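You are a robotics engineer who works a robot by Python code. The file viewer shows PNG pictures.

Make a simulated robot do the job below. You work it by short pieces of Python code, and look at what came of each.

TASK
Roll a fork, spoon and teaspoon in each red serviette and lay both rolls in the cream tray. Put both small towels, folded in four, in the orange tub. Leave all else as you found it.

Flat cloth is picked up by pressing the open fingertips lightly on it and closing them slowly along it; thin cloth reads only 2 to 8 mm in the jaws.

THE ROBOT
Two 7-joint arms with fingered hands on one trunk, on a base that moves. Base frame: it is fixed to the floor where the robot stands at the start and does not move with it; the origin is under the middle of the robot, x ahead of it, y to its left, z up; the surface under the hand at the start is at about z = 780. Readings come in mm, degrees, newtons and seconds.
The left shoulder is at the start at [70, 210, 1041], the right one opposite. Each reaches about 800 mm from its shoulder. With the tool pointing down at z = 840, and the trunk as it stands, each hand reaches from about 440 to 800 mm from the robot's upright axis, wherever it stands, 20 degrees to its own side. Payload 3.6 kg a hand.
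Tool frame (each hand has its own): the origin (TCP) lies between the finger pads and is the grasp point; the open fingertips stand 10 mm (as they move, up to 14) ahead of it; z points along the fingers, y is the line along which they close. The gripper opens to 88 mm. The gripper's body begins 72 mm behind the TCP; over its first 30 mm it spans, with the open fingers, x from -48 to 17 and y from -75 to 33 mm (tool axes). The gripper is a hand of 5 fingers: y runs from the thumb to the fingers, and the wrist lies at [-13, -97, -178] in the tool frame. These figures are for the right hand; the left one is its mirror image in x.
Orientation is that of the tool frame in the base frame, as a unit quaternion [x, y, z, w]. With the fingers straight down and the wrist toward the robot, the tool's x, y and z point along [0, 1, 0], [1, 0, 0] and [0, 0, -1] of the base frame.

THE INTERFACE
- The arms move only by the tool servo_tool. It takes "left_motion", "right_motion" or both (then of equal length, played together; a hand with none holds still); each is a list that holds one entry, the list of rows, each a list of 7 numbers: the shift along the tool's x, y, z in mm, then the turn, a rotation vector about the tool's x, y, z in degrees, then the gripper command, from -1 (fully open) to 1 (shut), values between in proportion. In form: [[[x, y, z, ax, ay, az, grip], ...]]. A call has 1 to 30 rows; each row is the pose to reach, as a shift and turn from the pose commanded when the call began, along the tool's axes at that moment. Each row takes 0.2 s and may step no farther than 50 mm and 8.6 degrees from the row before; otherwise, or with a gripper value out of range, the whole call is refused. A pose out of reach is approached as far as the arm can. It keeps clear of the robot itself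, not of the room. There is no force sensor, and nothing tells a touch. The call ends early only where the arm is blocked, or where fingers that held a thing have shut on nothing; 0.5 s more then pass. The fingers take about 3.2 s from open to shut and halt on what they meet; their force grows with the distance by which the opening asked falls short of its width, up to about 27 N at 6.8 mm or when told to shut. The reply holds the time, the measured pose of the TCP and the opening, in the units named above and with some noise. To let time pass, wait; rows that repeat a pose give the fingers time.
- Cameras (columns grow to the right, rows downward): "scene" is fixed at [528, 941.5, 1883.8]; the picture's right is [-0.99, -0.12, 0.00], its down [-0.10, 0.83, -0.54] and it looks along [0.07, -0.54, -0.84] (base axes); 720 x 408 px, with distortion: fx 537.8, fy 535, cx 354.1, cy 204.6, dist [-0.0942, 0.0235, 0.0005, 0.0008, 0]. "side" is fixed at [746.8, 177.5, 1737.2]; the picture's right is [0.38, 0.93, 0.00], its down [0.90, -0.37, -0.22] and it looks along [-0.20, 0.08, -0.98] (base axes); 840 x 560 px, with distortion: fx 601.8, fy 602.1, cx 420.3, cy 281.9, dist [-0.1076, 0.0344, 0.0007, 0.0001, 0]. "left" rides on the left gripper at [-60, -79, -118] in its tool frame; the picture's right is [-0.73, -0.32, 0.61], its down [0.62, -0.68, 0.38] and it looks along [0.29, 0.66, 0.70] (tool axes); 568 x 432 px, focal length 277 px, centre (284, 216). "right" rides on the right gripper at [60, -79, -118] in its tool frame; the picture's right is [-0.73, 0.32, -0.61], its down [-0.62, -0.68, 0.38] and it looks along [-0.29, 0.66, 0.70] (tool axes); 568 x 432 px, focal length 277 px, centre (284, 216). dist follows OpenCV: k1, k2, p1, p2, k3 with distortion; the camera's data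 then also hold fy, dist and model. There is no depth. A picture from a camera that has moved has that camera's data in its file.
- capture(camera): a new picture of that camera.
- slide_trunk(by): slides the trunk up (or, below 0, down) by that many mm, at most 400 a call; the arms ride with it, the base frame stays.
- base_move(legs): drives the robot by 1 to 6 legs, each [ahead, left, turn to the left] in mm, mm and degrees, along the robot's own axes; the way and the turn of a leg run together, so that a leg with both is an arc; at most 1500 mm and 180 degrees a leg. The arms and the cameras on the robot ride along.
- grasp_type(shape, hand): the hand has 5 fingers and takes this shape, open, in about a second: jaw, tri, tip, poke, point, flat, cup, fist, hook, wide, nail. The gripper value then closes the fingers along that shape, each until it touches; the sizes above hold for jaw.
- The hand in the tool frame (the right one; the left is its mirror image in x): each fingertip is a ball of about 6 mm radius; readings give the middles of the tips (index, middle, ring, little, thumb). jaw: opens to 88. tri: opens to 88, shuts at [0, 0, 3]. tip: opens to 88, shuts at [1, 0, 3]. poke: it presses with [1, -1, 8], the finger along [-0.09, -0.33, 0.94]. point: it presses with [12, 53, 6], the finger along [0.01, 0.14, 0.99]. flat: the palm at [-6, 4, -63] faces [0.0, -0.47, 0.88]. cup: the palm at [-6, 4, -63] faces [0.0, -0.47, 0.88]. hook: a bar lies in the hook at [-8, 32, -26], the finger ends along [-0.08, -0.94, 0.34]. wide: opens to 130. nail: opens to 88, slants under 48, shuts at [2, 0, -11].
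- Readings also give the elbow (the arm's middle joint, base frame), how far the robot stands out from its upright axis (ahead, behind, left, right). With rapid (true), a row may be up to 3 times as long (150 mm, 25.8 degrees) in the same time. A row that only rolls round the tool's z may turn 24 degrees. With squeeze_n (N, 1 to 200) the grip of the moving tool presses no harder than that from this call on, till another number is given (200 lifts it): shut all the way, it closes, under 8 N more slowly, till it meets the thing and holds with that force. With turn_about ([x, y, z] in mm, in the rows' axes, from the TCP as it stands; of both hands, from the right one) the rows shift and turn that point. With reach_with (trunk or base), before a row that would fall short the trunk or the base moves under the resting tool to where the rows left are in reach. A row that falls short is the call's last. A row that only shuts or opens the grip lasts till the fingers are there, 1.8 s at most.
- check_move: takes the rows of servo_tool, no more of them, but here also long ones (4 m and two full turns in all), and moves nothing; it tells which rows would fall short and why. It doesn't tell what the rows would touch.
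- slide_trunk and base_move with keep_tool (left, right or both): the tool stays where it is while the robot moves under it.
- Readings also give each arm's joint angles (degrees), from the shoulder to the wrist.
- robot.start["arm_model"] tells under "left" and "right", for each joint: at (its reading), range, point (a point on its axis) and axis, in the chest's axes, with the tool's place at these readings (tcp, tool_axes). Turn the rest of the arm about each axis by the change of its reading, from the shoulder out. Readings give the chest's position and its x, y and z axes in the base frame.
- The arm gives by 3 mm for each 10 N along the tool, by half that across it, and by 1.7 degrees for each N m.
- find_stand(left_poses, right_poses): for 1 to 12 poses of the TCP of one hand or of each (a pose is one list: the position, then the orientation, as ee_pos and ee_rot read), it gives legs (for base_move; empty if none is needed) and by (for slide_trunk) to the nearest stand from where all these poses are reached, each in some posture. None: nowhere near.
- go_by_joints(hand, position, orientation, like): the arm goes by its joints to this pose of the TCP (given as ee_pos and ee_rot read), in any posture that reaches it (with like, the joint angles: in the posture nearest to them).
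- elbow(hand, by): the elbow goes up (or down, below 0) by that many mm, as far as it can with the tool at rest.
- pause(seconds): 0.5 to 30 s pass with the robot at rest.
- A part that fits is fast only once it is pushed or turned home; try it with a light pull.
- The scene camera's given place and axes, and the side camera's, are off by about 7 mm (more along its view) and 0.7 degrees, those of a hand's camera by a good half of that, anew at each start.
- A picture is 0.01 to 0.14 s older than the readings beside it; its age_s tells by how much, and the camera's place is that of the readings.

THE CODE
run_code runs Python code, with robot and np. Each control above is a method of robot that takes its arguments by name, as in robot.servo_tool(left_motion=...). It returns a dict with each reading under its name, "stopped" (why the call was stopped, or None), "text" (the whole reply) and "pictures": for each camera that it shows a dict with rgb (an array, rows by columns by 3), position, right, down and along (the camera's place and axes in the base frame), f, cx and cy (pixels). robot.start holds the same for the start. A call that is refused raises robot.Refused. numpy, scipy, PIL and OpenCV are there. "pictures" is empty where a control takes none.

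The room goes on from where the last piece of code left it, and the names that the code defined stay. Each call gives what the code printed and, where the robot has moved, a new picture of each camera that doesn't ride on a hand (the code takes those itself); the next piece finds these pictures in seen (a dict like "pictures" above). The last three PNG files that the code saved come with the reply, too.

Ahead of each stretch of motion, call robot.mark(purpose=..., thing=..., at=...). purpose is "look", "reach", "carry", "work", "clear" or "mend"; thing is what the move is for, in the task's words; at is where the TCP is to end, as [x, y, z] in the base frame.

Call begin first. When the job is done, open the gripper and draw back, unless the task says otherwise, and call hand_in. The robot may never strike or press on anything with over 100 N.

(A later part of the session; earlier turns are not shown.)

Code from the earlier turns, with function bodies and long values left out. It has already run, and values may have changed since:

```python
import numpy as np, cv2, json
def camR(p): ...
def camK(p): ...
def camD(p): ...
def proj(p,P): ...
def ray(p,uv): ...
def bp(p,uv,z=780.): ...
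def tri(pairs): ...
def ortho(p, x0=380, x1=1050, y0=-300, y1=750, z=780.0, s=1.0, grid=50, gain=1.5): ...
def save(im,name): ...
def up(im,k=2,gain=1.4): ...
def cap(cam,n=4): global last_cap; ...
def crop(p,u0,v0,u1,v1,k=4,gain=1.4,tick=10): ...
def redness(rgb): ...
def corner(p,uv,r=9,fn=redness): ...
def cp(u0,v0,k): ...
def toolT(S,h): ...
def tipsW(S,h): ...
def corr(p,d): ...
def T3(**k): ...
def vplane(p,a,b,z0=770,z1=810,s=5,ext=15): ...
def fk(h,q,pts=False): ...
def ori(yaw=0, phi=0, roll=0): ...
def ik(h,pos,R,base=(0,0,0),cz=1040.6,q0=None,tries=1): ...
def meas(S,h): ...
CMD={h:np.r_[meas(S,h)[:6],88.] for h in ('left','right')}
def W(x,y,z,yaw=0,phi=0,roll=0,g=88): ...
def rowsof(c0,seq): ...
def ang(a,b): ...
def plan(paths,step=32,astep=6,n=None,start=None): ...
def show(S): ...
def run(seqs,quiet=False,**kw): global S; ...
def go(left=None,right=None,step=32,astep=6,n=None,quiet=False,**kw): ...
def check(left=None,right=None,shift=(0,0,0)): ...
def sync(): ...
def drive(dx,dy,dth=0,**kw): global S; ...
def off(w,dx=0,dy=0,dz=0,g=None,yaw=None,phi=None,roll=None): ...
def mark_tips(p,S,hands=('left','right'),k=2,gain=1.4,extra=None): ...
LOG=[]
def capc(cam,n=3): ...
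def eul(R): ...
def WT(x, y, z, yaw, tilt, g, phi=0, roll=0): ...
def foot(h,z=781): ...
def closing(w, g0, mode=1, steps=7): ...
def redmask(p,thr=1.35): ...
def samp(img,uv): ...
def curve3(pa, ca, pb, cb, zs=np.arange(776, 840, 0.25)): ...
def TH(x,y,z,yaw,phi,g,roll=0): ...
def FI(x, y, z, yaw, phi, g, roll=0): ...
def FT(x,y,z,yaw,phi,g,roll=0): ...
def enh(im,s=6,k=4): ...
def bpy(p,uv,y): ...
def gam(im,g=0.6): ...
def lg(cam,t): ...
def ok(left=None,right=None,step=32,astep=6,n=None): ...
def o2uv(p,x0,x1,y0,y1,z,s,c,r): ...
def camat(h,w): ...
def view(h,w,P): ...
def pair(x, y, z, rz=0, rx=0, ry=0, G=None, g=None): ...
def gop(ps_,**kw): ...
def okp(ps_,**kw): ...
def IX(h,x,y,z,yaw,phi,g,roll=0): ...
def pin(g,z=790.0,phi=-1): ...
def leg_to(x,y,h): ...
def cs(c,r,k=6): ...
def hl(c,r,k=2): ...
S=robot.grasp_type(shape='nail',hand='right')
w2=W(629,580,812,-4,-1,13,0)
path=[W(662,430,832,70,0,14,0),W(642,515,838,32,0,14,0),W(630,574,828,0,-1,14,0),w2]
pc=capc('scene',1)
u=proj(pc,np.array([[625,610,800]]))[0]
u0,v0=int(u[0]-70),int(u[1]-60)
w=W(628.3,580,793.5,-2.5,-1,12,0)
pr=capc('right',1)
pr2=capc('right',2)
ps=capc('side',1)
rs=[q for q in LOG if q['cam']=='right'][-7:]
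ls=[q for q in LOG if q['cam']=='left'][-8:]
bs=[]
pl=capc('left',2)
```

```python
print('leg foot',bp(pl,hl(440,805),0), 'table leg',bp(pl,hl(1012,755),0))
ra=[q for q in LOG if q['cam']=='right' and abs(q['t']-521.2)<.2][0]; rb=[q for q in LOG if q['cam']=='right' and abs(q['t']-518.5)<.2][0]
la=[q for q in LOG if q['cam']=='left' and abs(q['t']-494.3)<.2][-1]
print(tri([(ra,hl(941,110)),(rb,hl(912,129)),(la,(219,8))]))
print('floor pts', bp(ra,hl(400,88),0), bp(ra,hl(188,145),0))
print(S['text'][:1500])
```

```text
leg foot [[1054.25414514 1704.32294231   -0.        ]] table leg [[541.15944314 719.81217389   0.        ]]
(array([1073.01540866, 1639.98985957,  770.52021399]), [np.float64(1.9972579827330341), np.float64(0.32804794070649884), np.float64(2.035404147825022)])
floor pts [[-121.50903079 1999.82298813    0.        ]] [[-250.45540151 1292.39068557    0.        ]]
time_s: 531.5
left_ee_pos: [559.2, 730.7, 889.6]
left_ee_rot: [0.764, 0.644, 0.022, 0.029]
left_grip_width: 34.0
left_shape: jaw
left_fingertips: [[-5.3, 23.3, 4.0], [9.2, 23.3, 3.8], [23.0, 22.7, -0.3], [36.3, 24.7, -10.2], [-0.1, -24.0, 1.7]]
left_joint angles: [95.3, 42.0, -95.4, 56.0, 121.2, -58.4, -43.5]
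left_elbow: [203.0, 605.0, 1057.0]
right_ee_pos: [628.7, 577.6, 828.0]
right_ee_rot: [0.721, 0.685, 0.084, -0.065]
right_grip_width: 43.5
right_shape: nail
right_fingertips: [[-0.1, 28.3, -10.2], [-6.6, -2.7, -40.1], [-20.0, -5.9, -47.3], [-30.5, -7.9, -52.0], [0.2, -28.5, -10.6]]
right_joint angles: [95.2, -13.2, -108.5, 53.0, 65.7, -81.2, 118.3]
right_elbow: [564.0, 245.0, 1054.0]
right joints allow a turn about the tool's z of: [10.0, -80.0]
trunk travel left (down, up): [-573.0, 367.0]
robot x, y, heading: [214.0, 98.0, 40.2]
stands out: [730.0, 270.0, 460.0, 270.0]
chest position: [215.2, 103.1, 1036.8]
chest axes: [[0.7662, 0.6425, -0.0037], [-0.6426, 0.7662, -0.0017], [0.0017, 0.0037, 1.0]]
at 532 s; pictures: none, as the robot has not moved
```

```python
poses={'left':[W(553,730,789,-55,0,0),W(610,725,860,-55,0,0),W(685,722,795,-55,0,0),W(785,720,789,45,0,0),W(785,720,789,-80,0,0),W(660,715,920,-80,0,0),W(530,720,795,-80,0,0),W(530,720,795,45,0,0),W(640,693,794,-12,0,-31)],
'right':[W(543,514,789,55,0,0),W(600,520,860,55,0,0),W(665,520,795,55,0,0),W(773,497,789,-45,0,0),W(773,497,789,80,0,0),W(660,505,920,80,0,0),W(545,505,795,80,0,0),W(545,505,795,-45,0,0),W(630,598,791,-4,0,0)]}
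for bx in (40,90,140):
    print('base',bx)
    for h in poses:
        out=[]
        for w in poses[h]:
            q,e=ik(h,w[:3],ori(*w[3:6]),base=(bx,615,0),cz=1040,q0=[100,45,-105,80,100,-50,0],tries=2); out.append(e)
        print(' ',h,out)
```

```text
base 40
  left [np.float64(0.0), np.float64(0.0), np.float64(0.0), np.float64(19.6), np.float64(60.5), np.float64(0.0), np.float64(0.0), np.float64(0.0), np.float64(0.0)]
  right [np.float64(0.0), np.float64(0.0), np.float64(0.0), np.float64(7.1), np.float64(50.7), np.float64(0.0), np.float64(0.0), np.float64(0.0), np.float64(0.0)]
base 90
  left [np.float64(0.0), np.float64(0.0), np.float64(0.0), np.float64(0.0), np.float64(19.8), np.float64(0.0), np.float64(0.0), np.float64(0.0), np.float64(0.0)]
  right [np.float64(0.0), np.float64(0.0), np.float64(0.0), np.float64(0.0), np.float64(9.9), np.float64(0.0), np.float64(0.0), np.float64(0.0), np.float64(0.0)]
base 140
  left [np.float64(0.0), np.float64(0.0), np.float64(0.0), np.float64(0.0), np.float64(0.0), np.float64(0.0), np.float64(0.0), np.float64(0.0), np.float64(0.0)]
  right [np.float64(0.0), np.float64(0.0), np.float64(0.0), np.float64(0.0), np.float64(0.0), np.float64(0.0), np.float64(0.0), np.float64(0.0), np.float64(0.0)]
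at 532 s; pictures: none, as the robot has not moved
```

```python
hl_=W(548,735,865,-45,-2,0,40); hr_=W(545,505,865,52,-2,0,40)
for f in (0,.25,.5,.75,1):
    b=(214+(140-214)*f+ 45*4*f*(1-f)*0,98+(615-98)*f,40.2*(1-f))
    print(f,[ik(h,w[:3],ori(*w[3:6]),base=b,cz=1037,q0=[100,45,-105,80,100,-50,0]) for h,w in (('left',hl_),('right',hr_))])
L=leg_to(140,615,0); print(L)
# arc points
for f in (.25,.5,.75):
    th=np.radians(L[2]*f); M=np.array([[np.sin(th),-(1-np.cos(th))],[1-np.cos(th),np.sin(th)]])/th
    d=M@np.array(L[:2])*f; c,s=np.cos(np.radians(40.2)),np.sin(np.radians(40.2)); print(np.array([214,98])+np.array([[c,-s],[s,c]])@d, 40.2+L[2]*f)
print(ok(left=[hl_],right=[W(610,560,860,12,-2,8,42),hr_]))
```

```text
0 [(array([  99.,   28., -126.,   31.,  161.,  -78.,  -93.]), np.float64(25.4)), (array([ 112.,    4., -114.,   96.,   69.,  -61.,   91.]), np.float64(0.0))]
0.25 [(array([ 93.,  56., -94.,  78., 125., -67., -60.]), np.float64(0.0)), (array([ 116.,   13., -114.,  118.,   62.,  -60.,   96.]), np.float64(0.0))]
0.5 [(array([ 86.,  70., -85., 109., 108., -57., -31.]), np.float64(0.0)), (array([ 115.,   26., -113.,  133.,   57.,  -59.,   89.]), np.float64(0.0))]
0.75 [(array([ 85.,  72., -84., 128.,  89., -53.,   1.]), np.float64(0.0)), (array([ 105.,   47., -105.,  140.,   59.,  -57.,   63.]), np.float64(0.0))]
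1 [(array([ 101.,   63., -102.,  137.,   70.,  -52.,   37.]), np.float64(0.0)), (array([ 92.,  62., -92., 135.,  75., -53.,  26.]), np.float64(0.0))]
[110.43027121978744, 521.5751513086055, -40.2]
[161.51697203 220.33048978] 30.150000000000002
[131.18684215 349.9426041 ] 20.1
[123.94039101 482.85876527] 10.05
left hand would fall short: row 5, 6 (row 5: joint 5, 6 at its end (1 is at the shoulder); short by 4.0 mm and 5.0 degrees; no clear posture reaches the last pose from here; it does with the base 100.0 mm ahead and 0.0 to the left; it does with the tool turned by [30.0, 0.0, 1.0] degrees about the base axes; with reach_with the robot looks for a place from which the rows are in reach)
False
at 532 s; pictures: scene, side
```

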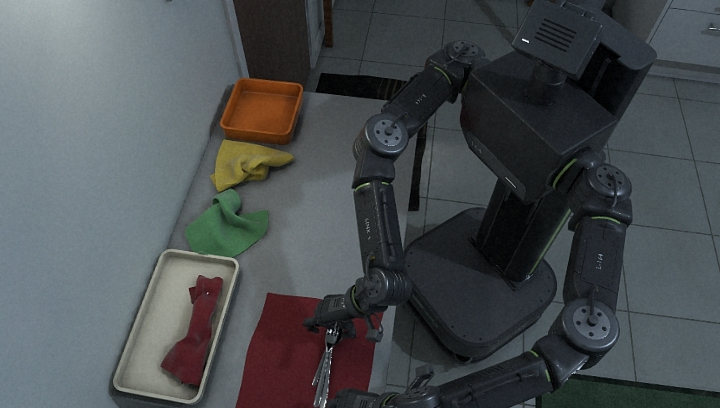

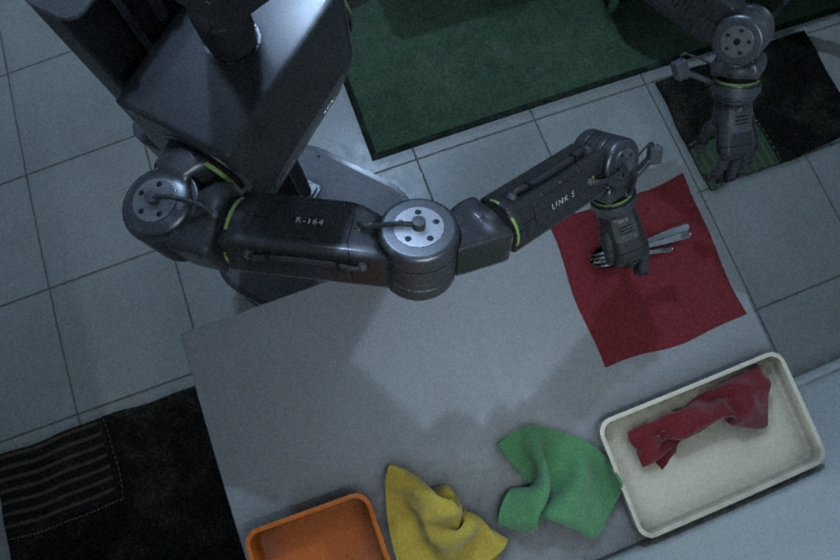

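```python
robot.mark(purpose='reach',thing='near corners of the second serviette',at=[543,512,789])
go(right=[W(612,560,862,12,-2,8,42),W(555,500,880,50,-2,0,40)],step=28)
S=robot.base_move(legs=[leg_to(140,615,0)],keep_tool='both'); print(S['stopped']); sync(); show(S)
S=robot.grasp_type(shape='tri',hand='right'); CMD['right'][6]=88
S=robot.grasp_type(shape='tri',hand='left'); CMD['left'][6]=88
sync(); show(S)
ps=capc('side',2); pl=capc('left',2); pr=capc('right',2)
save(ortho(ps,480,830,440,790,781,3,50,1.3),'a.png'); save(up(pl['rgb'],2,1.3),'b.png'); save(up(pr['rgb'],2,1.3),'c.png')
```

```text
left: [559.1, 730.5, 889.8, -9.8, -4.2, -0.2, 34.0] err [-0.9, 0.5, -0.2, 0.2, -0.2, -0.2] j [95, 42, -95, 56, 121, -58, -44]
 right: [555.9, 500.3, 880.3, 50.1, -2.1, 0.0, 40.6] err [0.9, 0.3, 0.3, 0.1, -0.1, 0.0] j [112, 7, -110, 98, 68, -65, 90]
 t 534.0 base [214.0, 98.0, 40.2] chest z 1036.5 stopped: None
None
 left: [561.8, 714.2, 891.2, -10.4, -4.0, 0.2, 34.0] err [0.0, 0.0, 0.0, 0.0, 0.0, 0.0] j [114, 52, -108, 143, 57, -74, 88]
 right: [557.8, 483.5, 880.8, 49.9, -2.2, 0.1, 40.6] err [0.0, 0.0, 0.0, 0.0, 0.0, 0.0] j [124, 58, -124, 135, 80, -40, 32]
 t 544.9 base [141.6, 605.4, -0.2] chest z 1036.8 stopped: None
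 left: [561.9, 714.4, 891.1, -10.4, -4.0, 0.2, 82.5] err [0.0, 0.0, 0.0, 0.0, 0.0, 0.0] j [114, 52, -108, 143, 57, -74, 88]
 right: [557.9, 483.7, 880.9, 49.9, -2.2, 0.1, 85.9] err [0.0, 0.0, 0.0, 0.0, 0.0, 0.0] j [124, 58, -124, 135, 80, -40, 32]
 t 546.7 base [141.6, 605.3, -0.2] chest z 1036.8 stopped: None
at 547 s; pictures: scene, side, a.png, b.png, c.png
```

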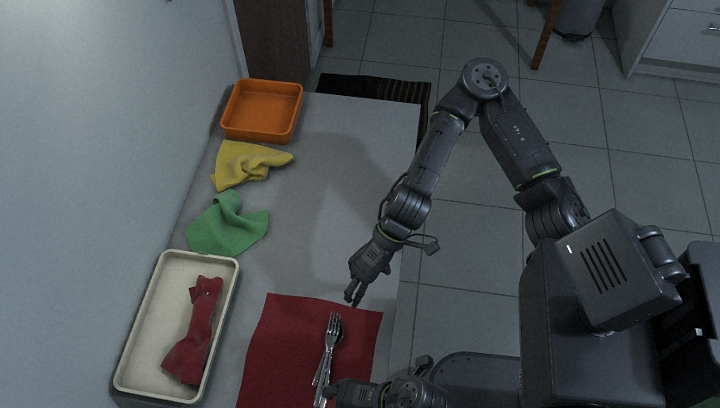

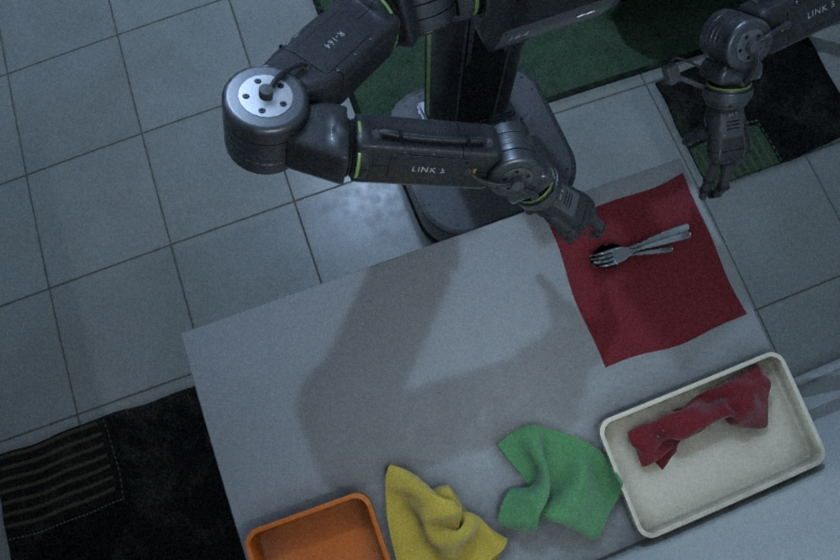

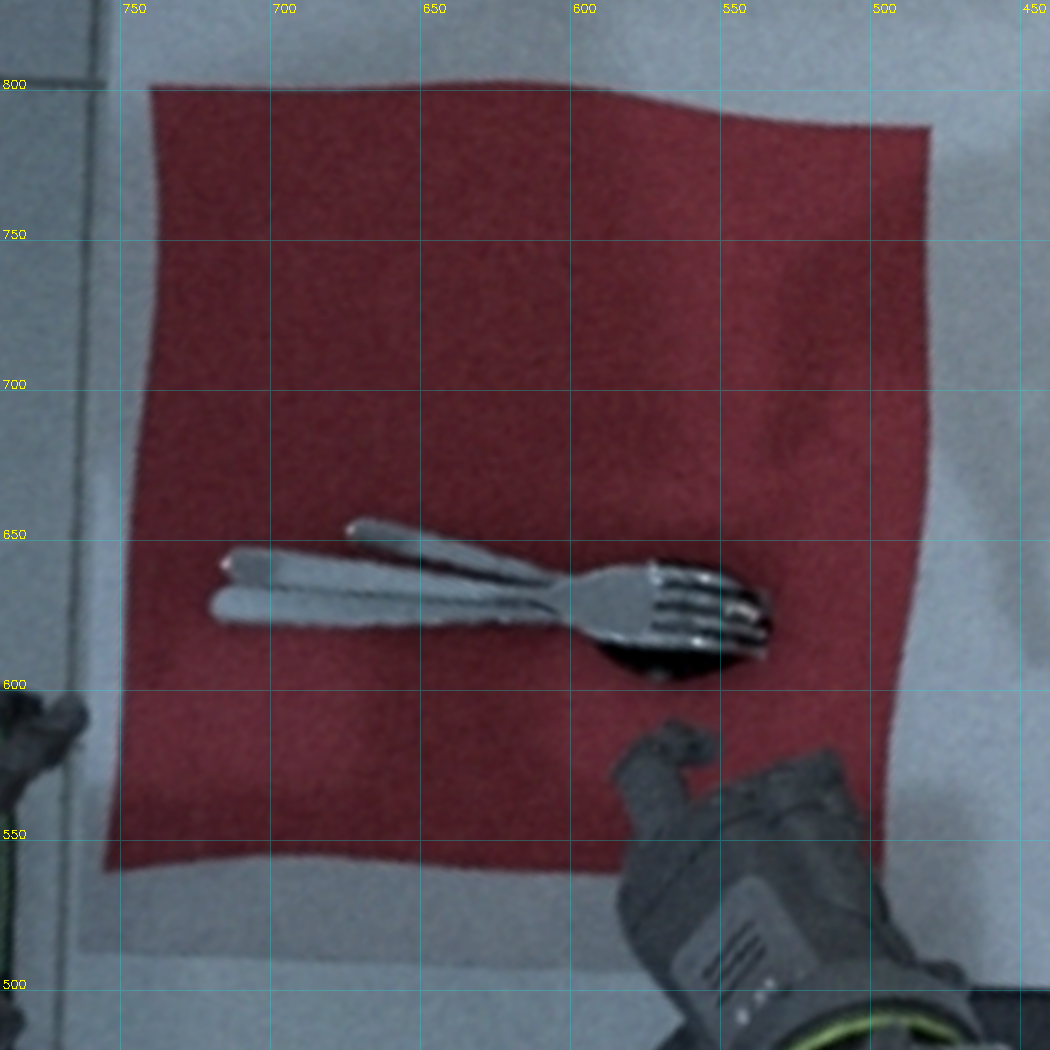

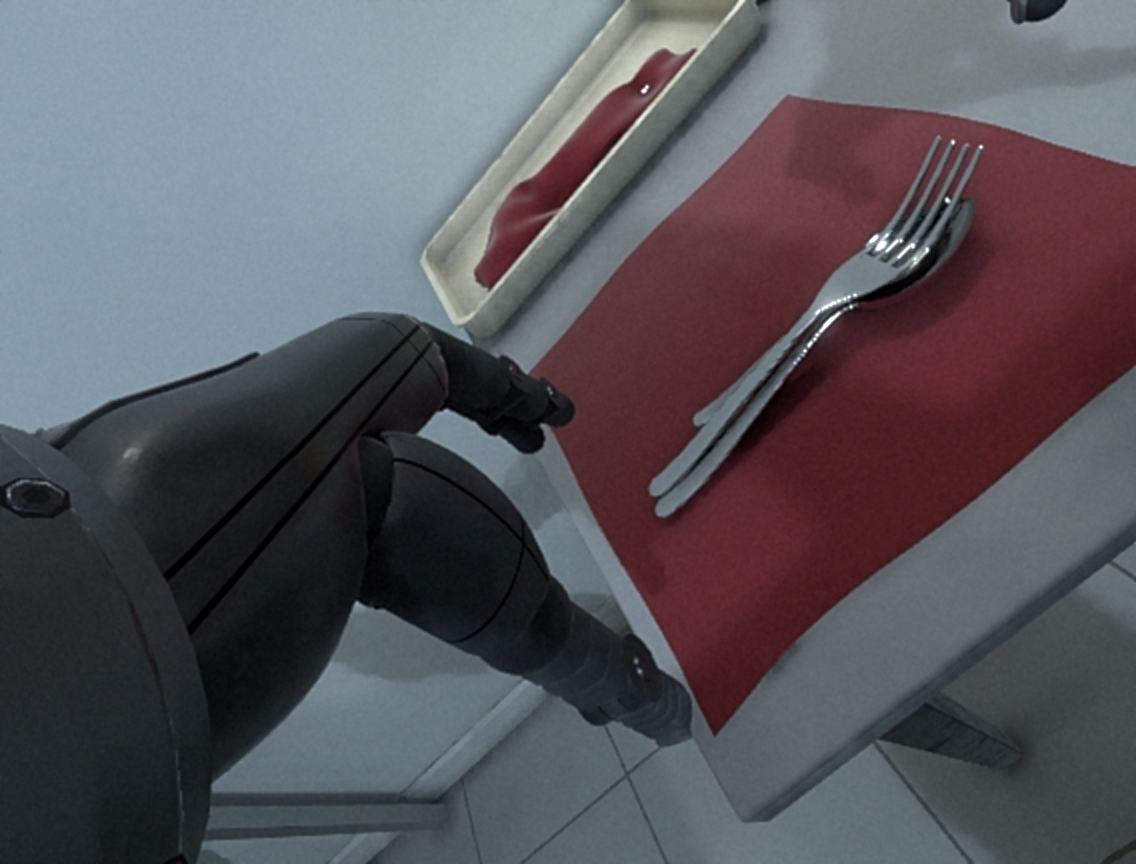

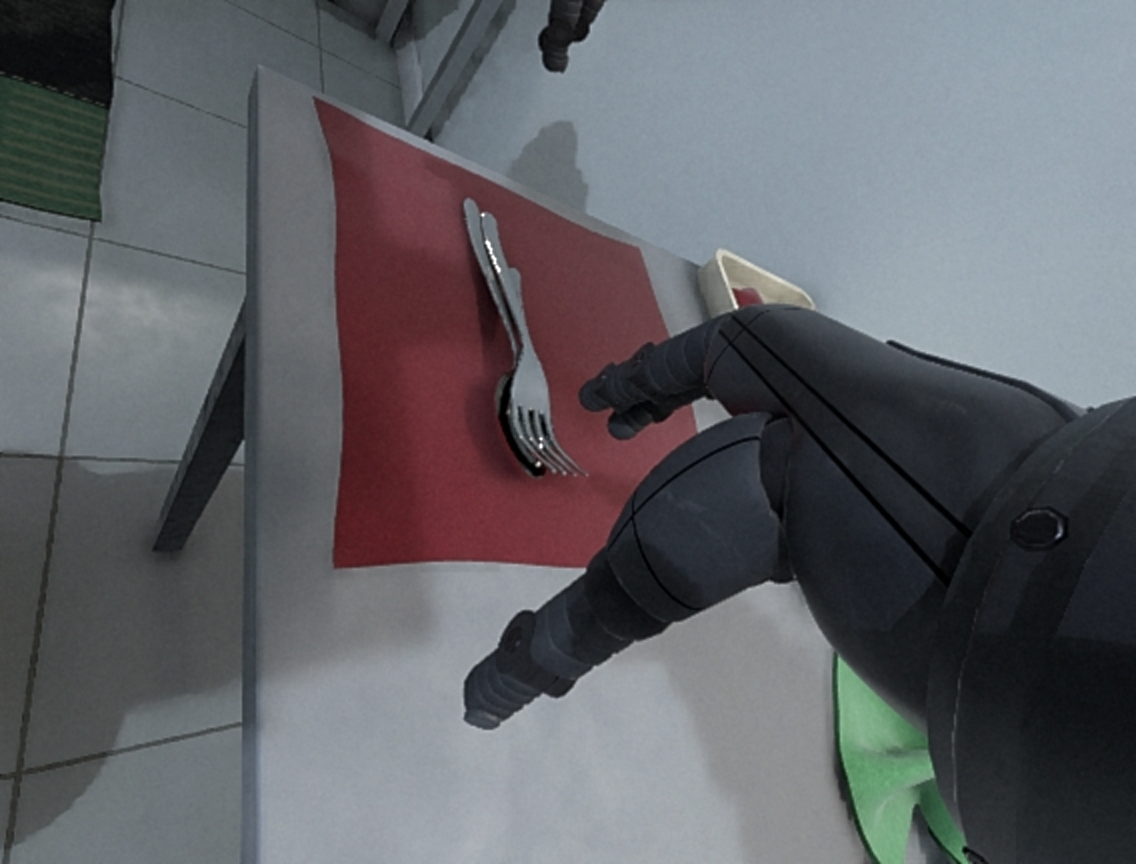

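```python
print('nl',bp(pl,hl(716,736),781), bp(pr,hl(314,97),781), tri([(pl,hl(716,736)),(pr,hl(314,97))]))
print('nr',bp(pr,hl(334,568),781))
print('fr',bp(pl,hl(789,95),781),'fl',bp(pr,hl(641,248),781))
print('tine',tri([(pl,hl(982,146)),(pr,hl(556,474))]), tri([(pl,hl(938,137)),(pr,hl(588,475))]))
print('handle',tri([(pl,hl(660,517)),(pr,hl(468,199))]))
print(tipsW(S,'left').round(1)); print(S['left_fingertips'])
```

```text
nl [[537.65523255 753.61935302 781.        ]] [[538.66331641 754.3604222  781.        ]] (array([537.95610413, 753.43873644, 781.55004145]), [np.float64(0.4585739707248087), np.float64(0.45857397072472)])
nr [[527.05757017 496.67390041 781.        ]]
fr [[785.46194517 478.88879334 781.        ]] fl [[802.26668224 740.27080675 781.        ]]
tine (array([616.26235132, 521.51111141, 816.32667576]), [np.float64(0.11012201514729783), np.float64(0.11012201514734127)]) (array([635.53248353, 520.84176819, 816.7847702 ]), [np.float64(0.01879715104076433), np.float64(0.018797151040989658)])
handle (array([625.62709155, 715.93513457, 784.57582452]), [np.float64(0.32333044284886975), np.float64(0.32333044284883555)])
[[607.5 698.6 891.8]
 [610.4 712.5 890.7]
 [557.4 736.5 933.9]
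 [557.  744.8 939.1]
 [514.7 723.1 884.8]]
[[-7.3, 47.6, 2.6], [6.9, 47.9, 3.8], [21.1, -5.4, -43.2], [29.2, -6.9, -48.5], [0.0, -48.3, 2.9]]
at 547 s; pictures: none, as the robot has not moved
```

```python
g0=34
wl=TH(546.5,746.5,786.5,-52,-3,g0); wr=TH(534.5,502,786.5,52,-3,g0)
wl[2]=wr[2]=788.7
print(wl.round(1),wr.round(1))
pl_=[off(wl,dz=45,yaw=-40,g=44),off(wl,dz=8)]; pr_=[off(wr,dz=45,g=44),off(wr,dz=8)]
if ok(left=pl_,right=pr_):
    go(left=pl_,right=pr_,step=16,astep=6)
pl=capc('left',1); pr=capc('right',1)
print(tipsW(S,'left').round(1)); print(tipsW(S,'right').round(1))
save(mark_tips(pl,S,k=2,gain=1.3),'b.png'); save(mark_tips(pr,S,k=2,gain=1.3),'c.png')
```

```text
[560.7 728.3 788.7 -52.   -3.    0.   34. ] [548.7 520.2 788.7  52.   -3.    0.   34. ]
 left: [560.9, 728.4, 795.8, -51.9, -3.3, -0.0, 36.4] err [0.2, 0.1, -0.9, 0.1, -0.3, -0.0] j [105, 63, -122, 133, 61, -34, 32]
 right: [548.6, 522.5, 795.9, 52.0, -2.9, 0.1, 34.2] err [-0.1, 2.3, -0.8, 0.0, 0.1, 0.1] j [106, 50, -123, 134, 51, -37, 51]
 t 549.9 base [141.6, 605.3, -0.2] chest z 1036.9 stopped: None
[[572.2 702.4 794.2]
 [580.1 713.5 794.2]
 [572.8 748.3 842.6]
 [578.4 755.5 847. ]
 [546.9 746.4 791. ]]
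[[556.9 544.2 793.5]
 [568.7 536.8 794.3]
 [559.4 503.6 842.8]
 [567.1 495.3 847.8]
 [533.7 503.2 792.9]]
at 550 s; pictures: scene, side, b.png, c.png
```

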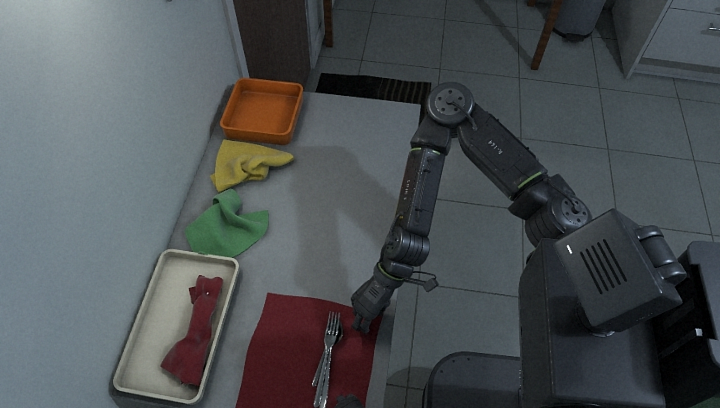

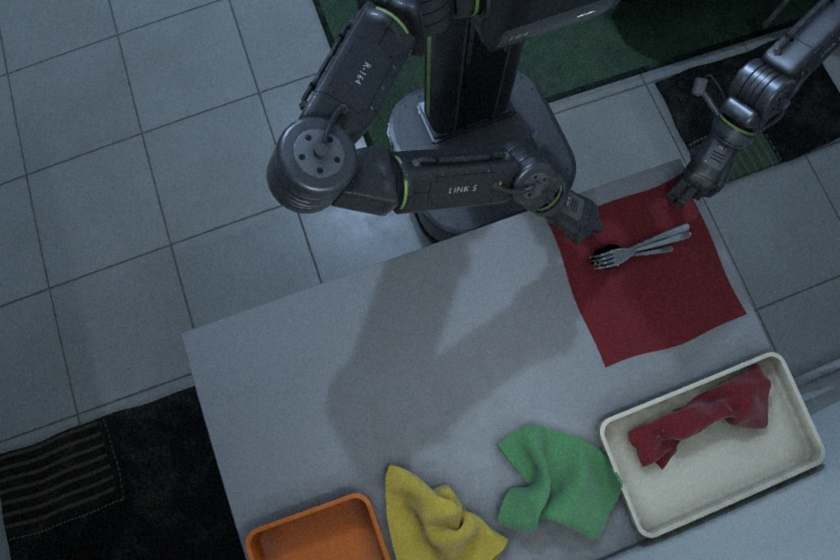

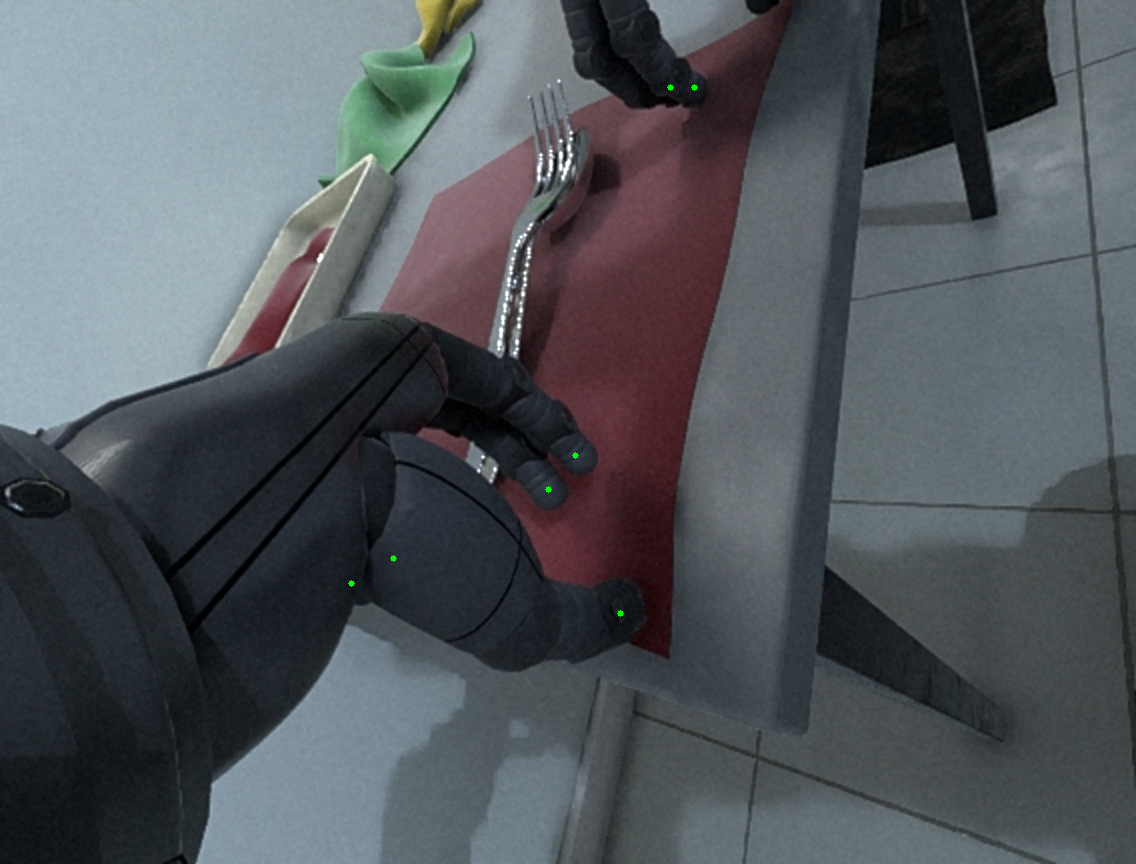

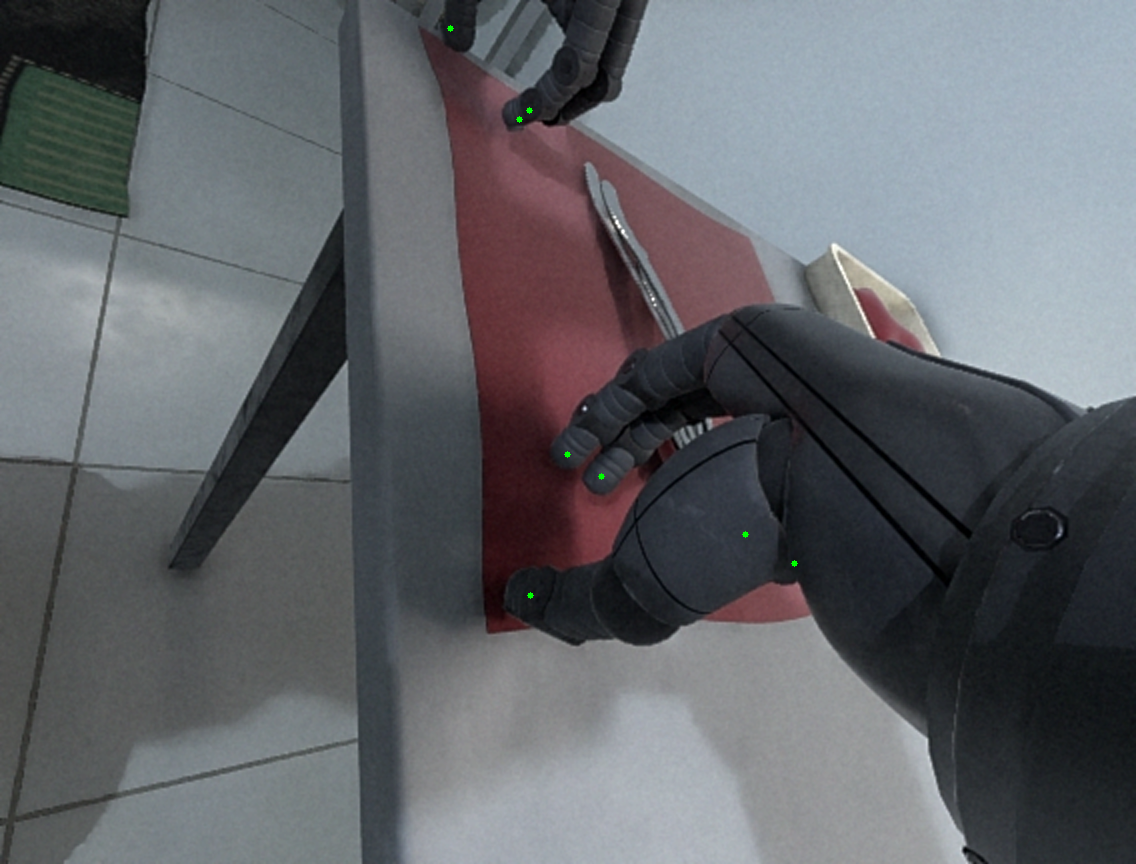

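```python
wl=off(wl,phi=-0.5); wr=off(wr,phi=-2,dy=-1); wr[2]=788.2
go(left=[wl],right=[wr],step=4,quiet=True)
cl=closing(wl,g0,0.6,7); cr=closing(wr,g0,0.6,7)
run({'left':np.array(cl+[cl[-1]]*6),'right':np.array(cr+[cr[-1]]*6)},squeeze_n=6)
pl=capc('left',1); pr=capc('right',1); ps=capc('side',1)
print(tipsW(S,'left').round(1)[[0,1,4]]); print(tipsW(S,'right').round(1)[[0,1,4]])
save(up(pl['rgb'],2,1.3),'b.png'); save(up(pr['rgb'],2,1.3),'c.png')
```

```text
left: [567.2, 719.8, 789.2, -51.9, -0.9, 0.2, 8.2] err [0.2, -0.4, 0.5, 0.1, -0.4, 0.2] j [104, 58, -122, 131, 62, -36, 33]
 right: [554.3, 530.1, 791.1, 51.9, -1.8, 0.0, 0.0] err [-0.7, 2.8, 2.9, -0.1, 0.2, 0.0] j [105, 47, -122, 132, 52, -38, 51]
 t 554.4 base [141.6, 605.4, -0.2] chest z 1037.0 stopped: None
[[566.9 709.8 787.3]
 [577.2 720.1 787.5]
 [564.1 721.6 789.7]]
[[548.5 534.4 787.8]
 [559.1 526.6 787. ]
 [548.6 521.  787.8]]
at 555 s; pictures: scene, side, b.png, c.png
```

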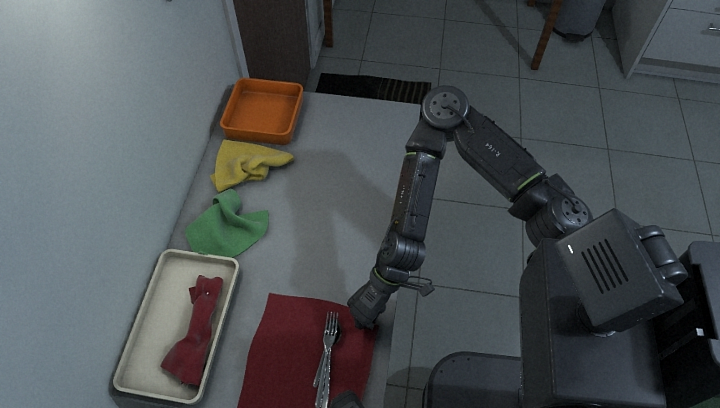

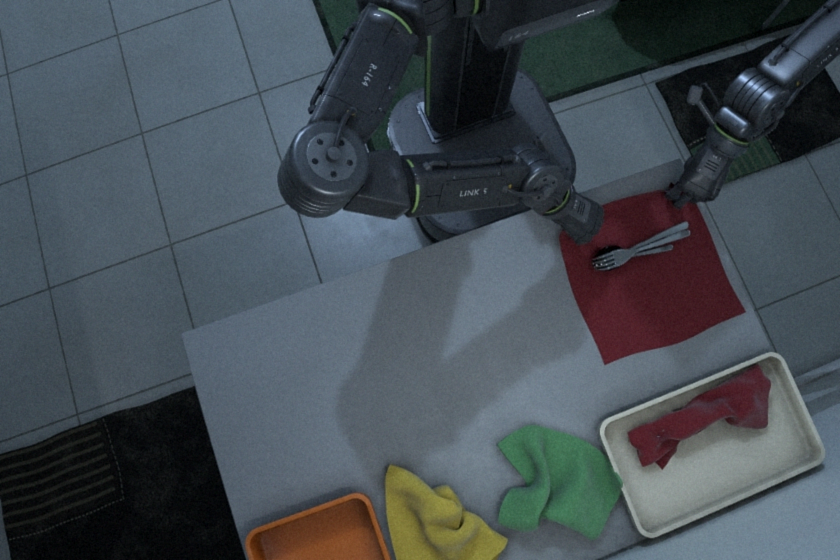

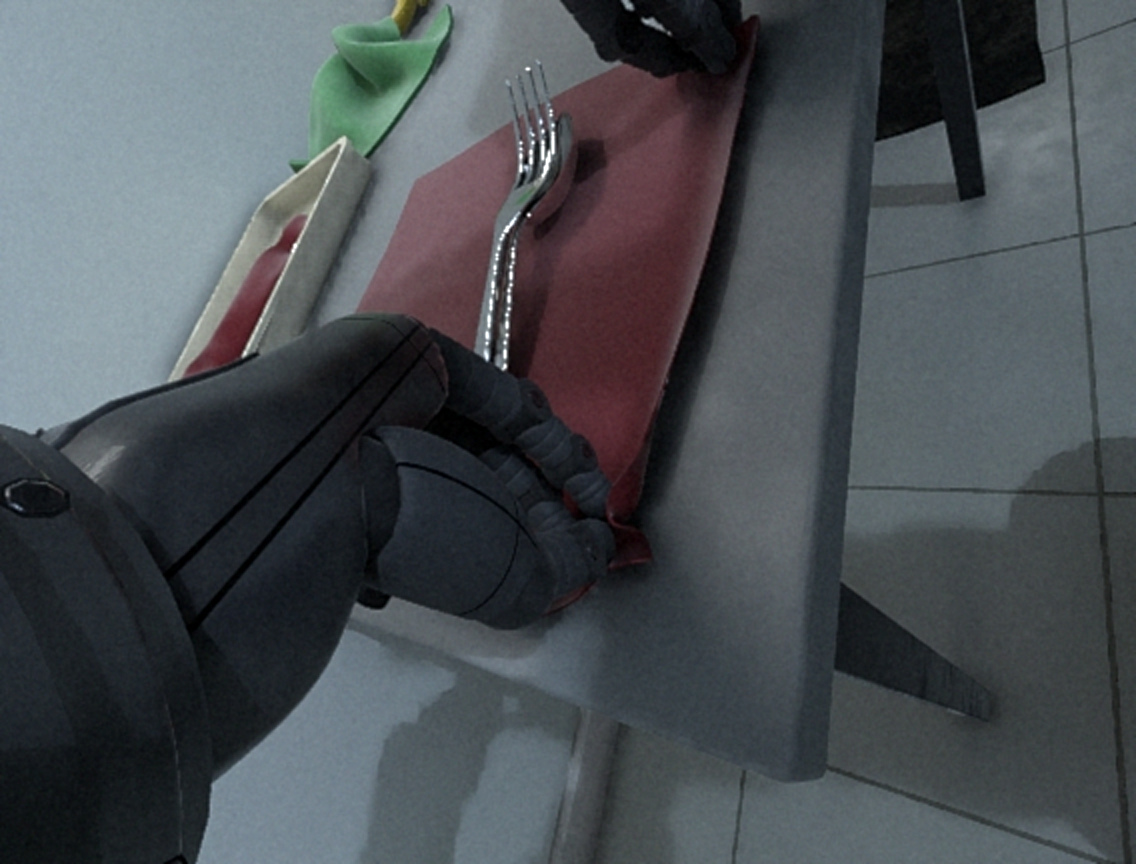

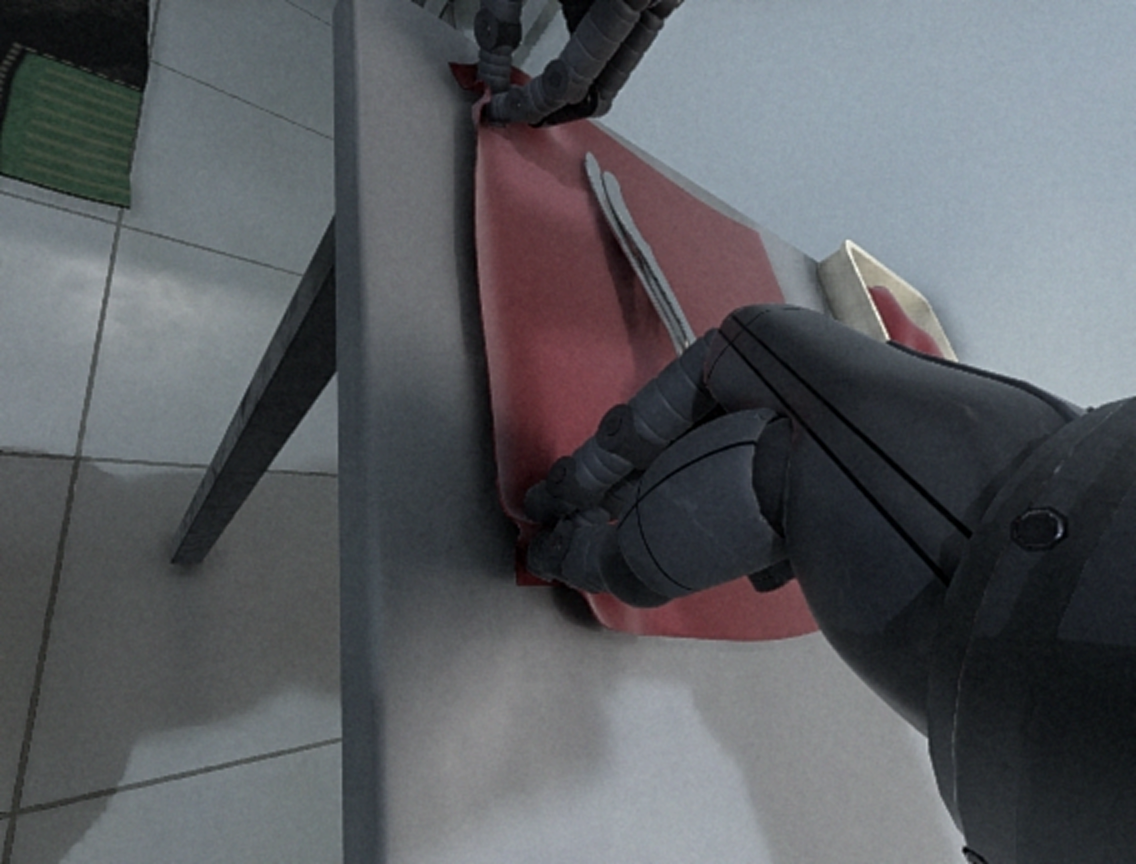

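```python
robot.mark(purpose='work',thing='near flap of the second serviette over the cutlery',at=[660,520,805])
al=cl[-1]; ar=cr[-1]
go(left=[off(al,dx=1,dz=8),off(al,dx=12,dz=32,dy=-2)],right=[off(ar,dx=1,dz=8),off(ar,dx=12,dz=32,dy=-4)],step=6,squeeze_n=6)
pl=capc('left',1); pr=capc('right',1); ps=capc('side',1)
save(ortho(ps,480,830,440,790,790,3,50,1.3),'a.png');save(up(pl['rgb'],2,1.3),'b.png'); save(up(pr['rgb'],2,1.3),'c.png')
```

```text
time_s: 556.4
left_ee_pos: [573.1, 719.5, 809.5]
left_ee_rot: [0.945, 0.326, 0.004, 0.005]
left_grip_width: 0.0
left_shape: tri
left_fingertips: [[-7.1, 3.4, 3.1], [7.2, 3.2, 3.3], [21.3, -6.5, -48.1], [30.0, -7.1, -52.4], [-0.6, -3.2, 2.9]]
left_joint angles: [107.5, 58.4, -120.5, 130.5, 67.6, -37.4, 30.2]
left_elbow: [394.0, 1060.0, 1077.0]
right_ee_pos: [561.4, 527.9, 809.7]
right_ee_rot: [0.325, 0.946, 0.016, 0.005]
right_grip_width: 0.0
right_shape: tri
right_fingertips: [[6.7, -1.1, 1.7], [-5.9, 0.1, 4.1], [-21.2, -3.8, -55.4], [-31.1, -4.5, -58.6], [-1.0, -10.5, 3.6]]
right_joint angles: [109.1, 47.8, -122.1, 131.8, 57.5, -37.0, 47.7]
right_elbow: [428.0, 181.0, 1095.0]
left joints allow a turn about the tool's z of: [170.0, -160.0]
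right joints allow a turn about the tool's z of: [160.0, -10.0]
trunk travel left (down, up): [-572.0, 368.0]
robot x, y, heading: [141.6, 605.4, -0.2]
stands out: [480.0, 270.0, 520.0, 500.0]
chest position: [150.8, 599.2, 1036.9]
chest axes: [[1.0, -0.006, -0.0075], [0.006, 1.0, 0.0042], [0.0075, -0.0042, 1.0]]
stopped in row 6 (left hand): the held thing left the tool; the commanded pose is now the measured one
Traceback (most recent call last):
  File "code222", line 3, in <module>
    go(left=[off(al,dx=1,dz=8),off(al,dx=12,dz=32,dy=-2)],right=[off(ar,dx=1,dz=8),off(ar,dx=12,dz=32,dy=-4)],step=6,squeeze_n=6)
    ~~^^^^^^^^^^^^^^^^^^^^^^^^^^^^^^^^^^^^^^^^^^^^^^^^^^^^^^^^^^^^^^^^^^^^^^^^^^^^^^^^^^^^^^^^^^^^^^^^^^^^^^^^^^^^^^^^^^^^^^^^^^^
  File "code9", line 54, in go
    return run(plan(paths,step,astep,n),quiet,**kw)
  File "code9", line 49, in run
    raise Exception('stopped')
Exception: stopped
at 556 s; pictures: scene, side
```

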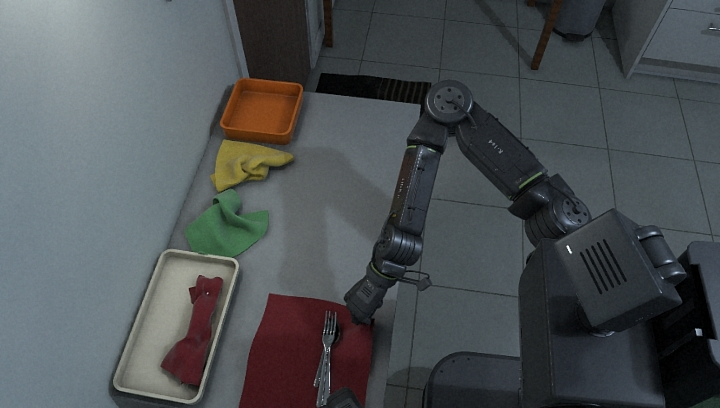

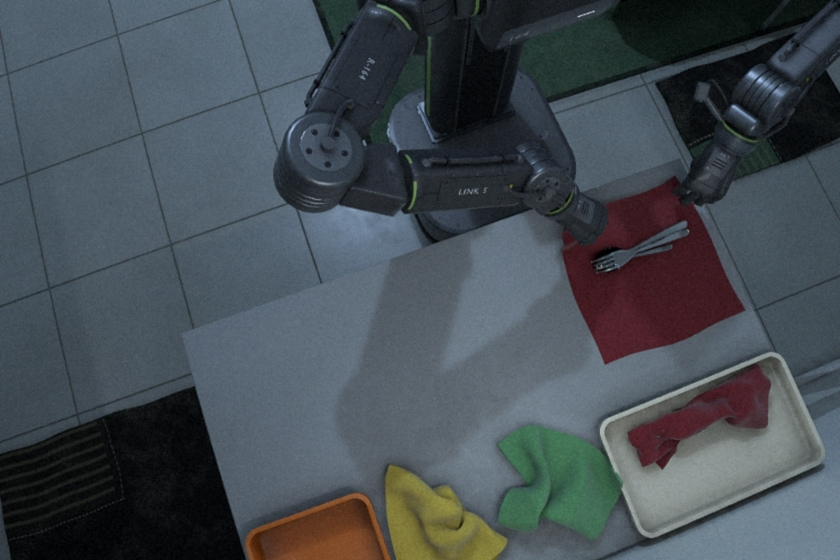

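```python
pl=capc('left',2); pr=capc('right',2); ps=capc('side',2)
save(ortho(ps,480,830,440,790,783,3,50,1.3),'a.png');save(up(pl['rgb'],2,1.5),'b.png'); save(up(pr['rgb'],2,1.5),'c.png')
```

```text
at 560 s; pictures: a.png, b.png, c.png
```

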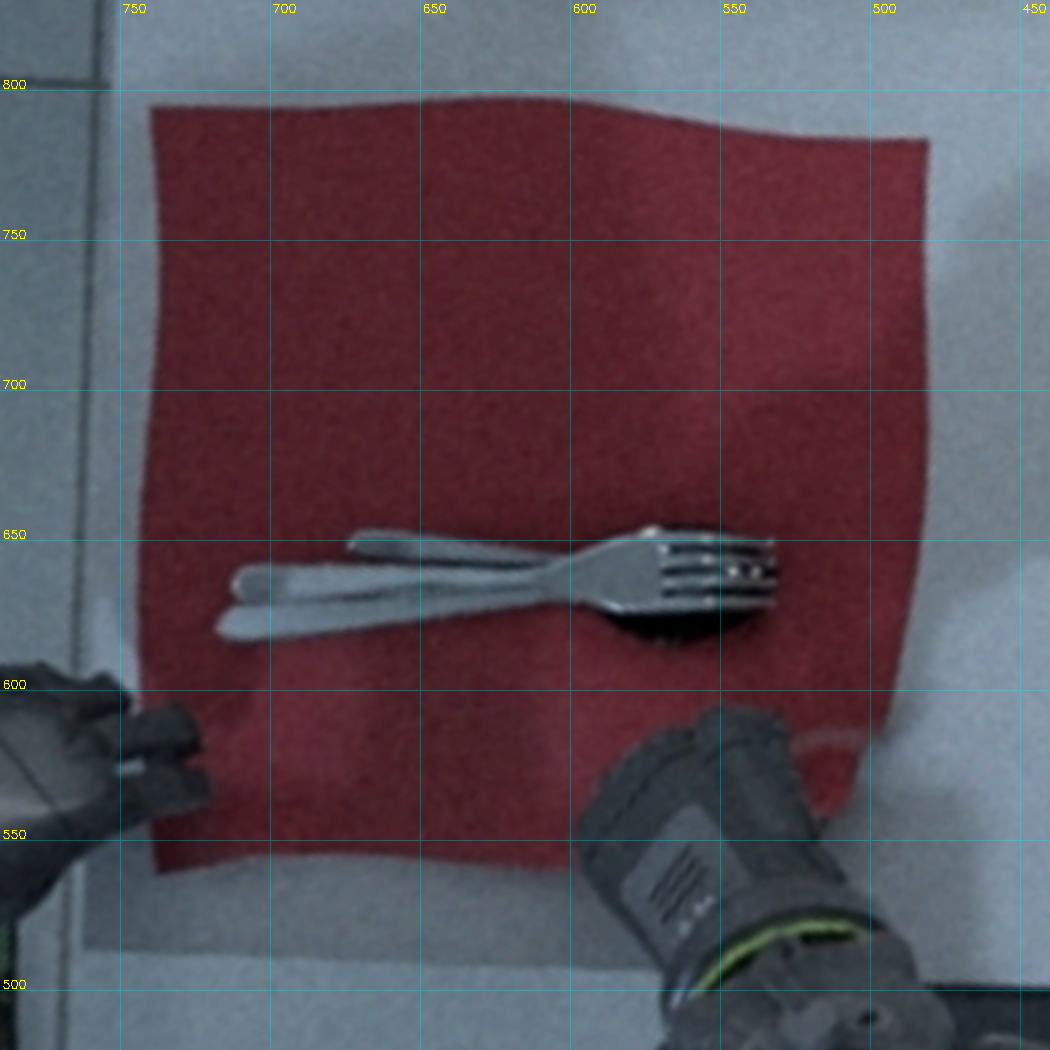

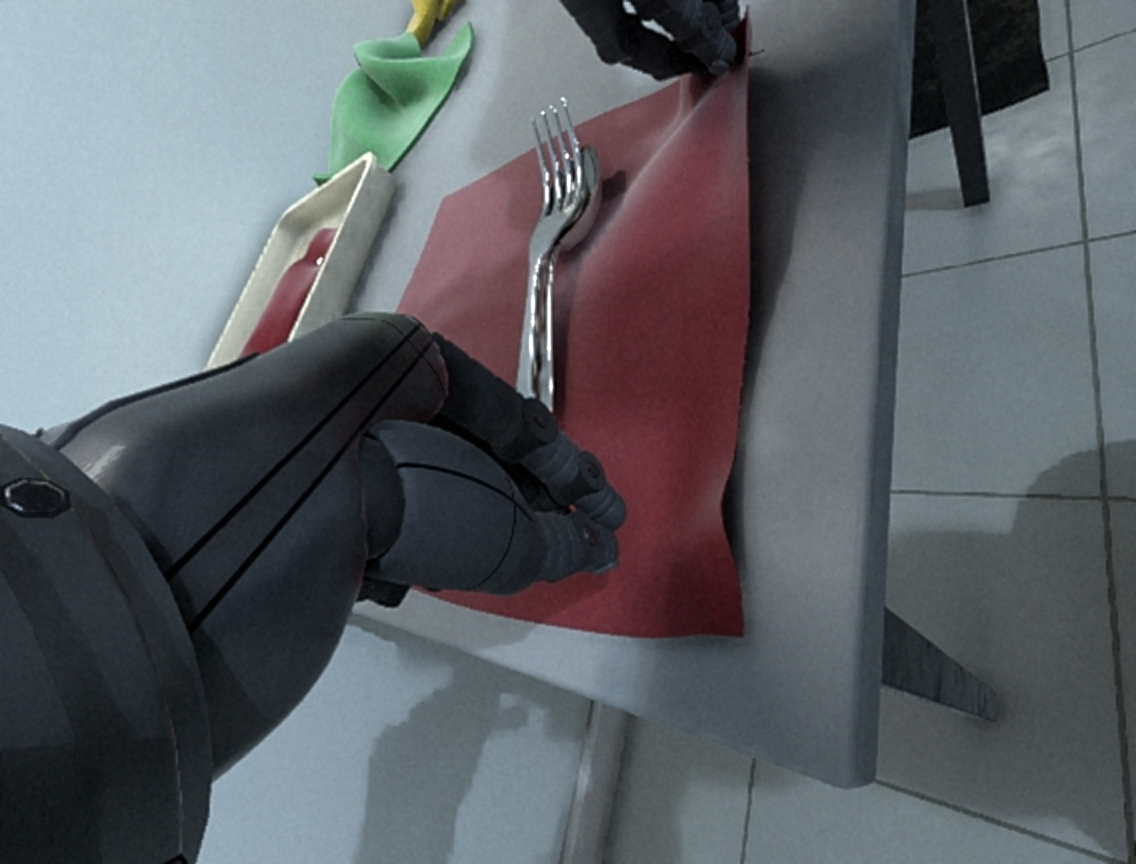

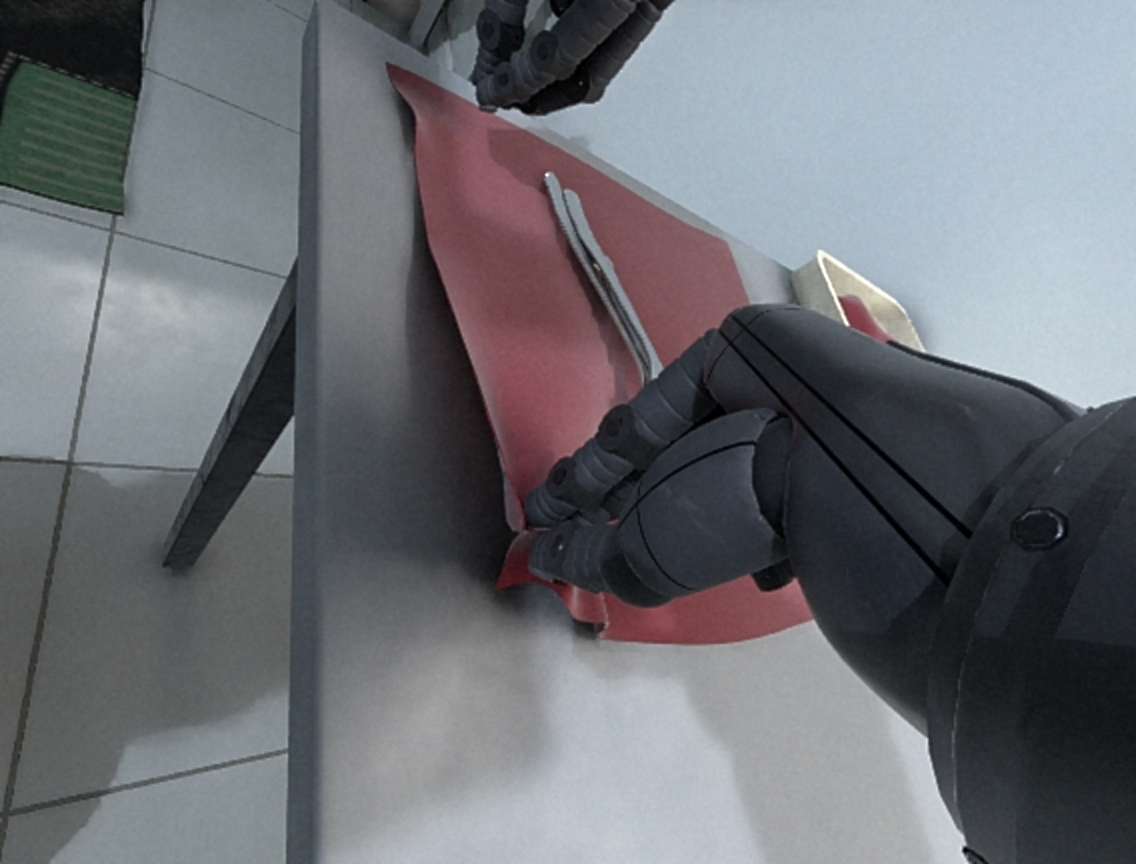

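```python
ca=[hl(*p) for p in [(743,636),(738,590),(730,550),(722,515),(724,495),(733,465),(740,430),(744,380),(748,320),(750,250),(749,150),(748,60)]]
cb=[hl(*p) for p in [(386,63),(391,80),(400,93),(411,107),(415,122),(416,160),(422,205),(428,240),(445,285),(465,350),(485,410),(500,470),(508,520)]]
r=curve3(pl,ca,pr,cb)
print(np.round(r,1) if r is not None else '')
print('corner',tri([(pl,hl(743,636)),(pr,hl(386,63))]))
save(crop(pr,170,10,290,140,8,1.6),'a.png')
```

```text
(371.25, 317.75) [536.6 736.2 782. ] 1.0 779.0 783.0
(368.75, 294.75) [538.7 724.9 783. ] 0.1 781.75 785.25
(364.75, 274.75) [540.9 715.  785.8] 0.1 784.5 786.75
(360.75, 257.25) [543.5 705.7 787.5] 0.1 776.0 789.5
(361.75, 247.25) [542.7 700.5 789.2] 0.1 776.0 792.25
(366.25, 232.25) [537.8 694.3 796.2] 0.1 793.75 797.25
(369.75, 214.75) [534.4 686.6 801.5] 0.1 799.5 802.5
(371.75, 189.75) [535.8 670.4 799.2] 0.0 787.5 807.75
(373.75, 159.75) [541.1 643.7 789.8] 0.1 785.25 794.0
(374.75, 124.75) [540.5 620.9 795. ] 0.1 793.5 796.5
(374.25, 74.75) [541.8 584.  801.5] 0.1 800.0 803.25
(373.75, 29.75) [544.4 543.4 805.5] 0.2 800.5 808.0

corner (array([536.9601502 , 736.1750434 , 782.19695589]), [np.float64(0.38748526337790246), np.float64(0.38748526337790634)])
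at 560 s; pictures: a.png
```

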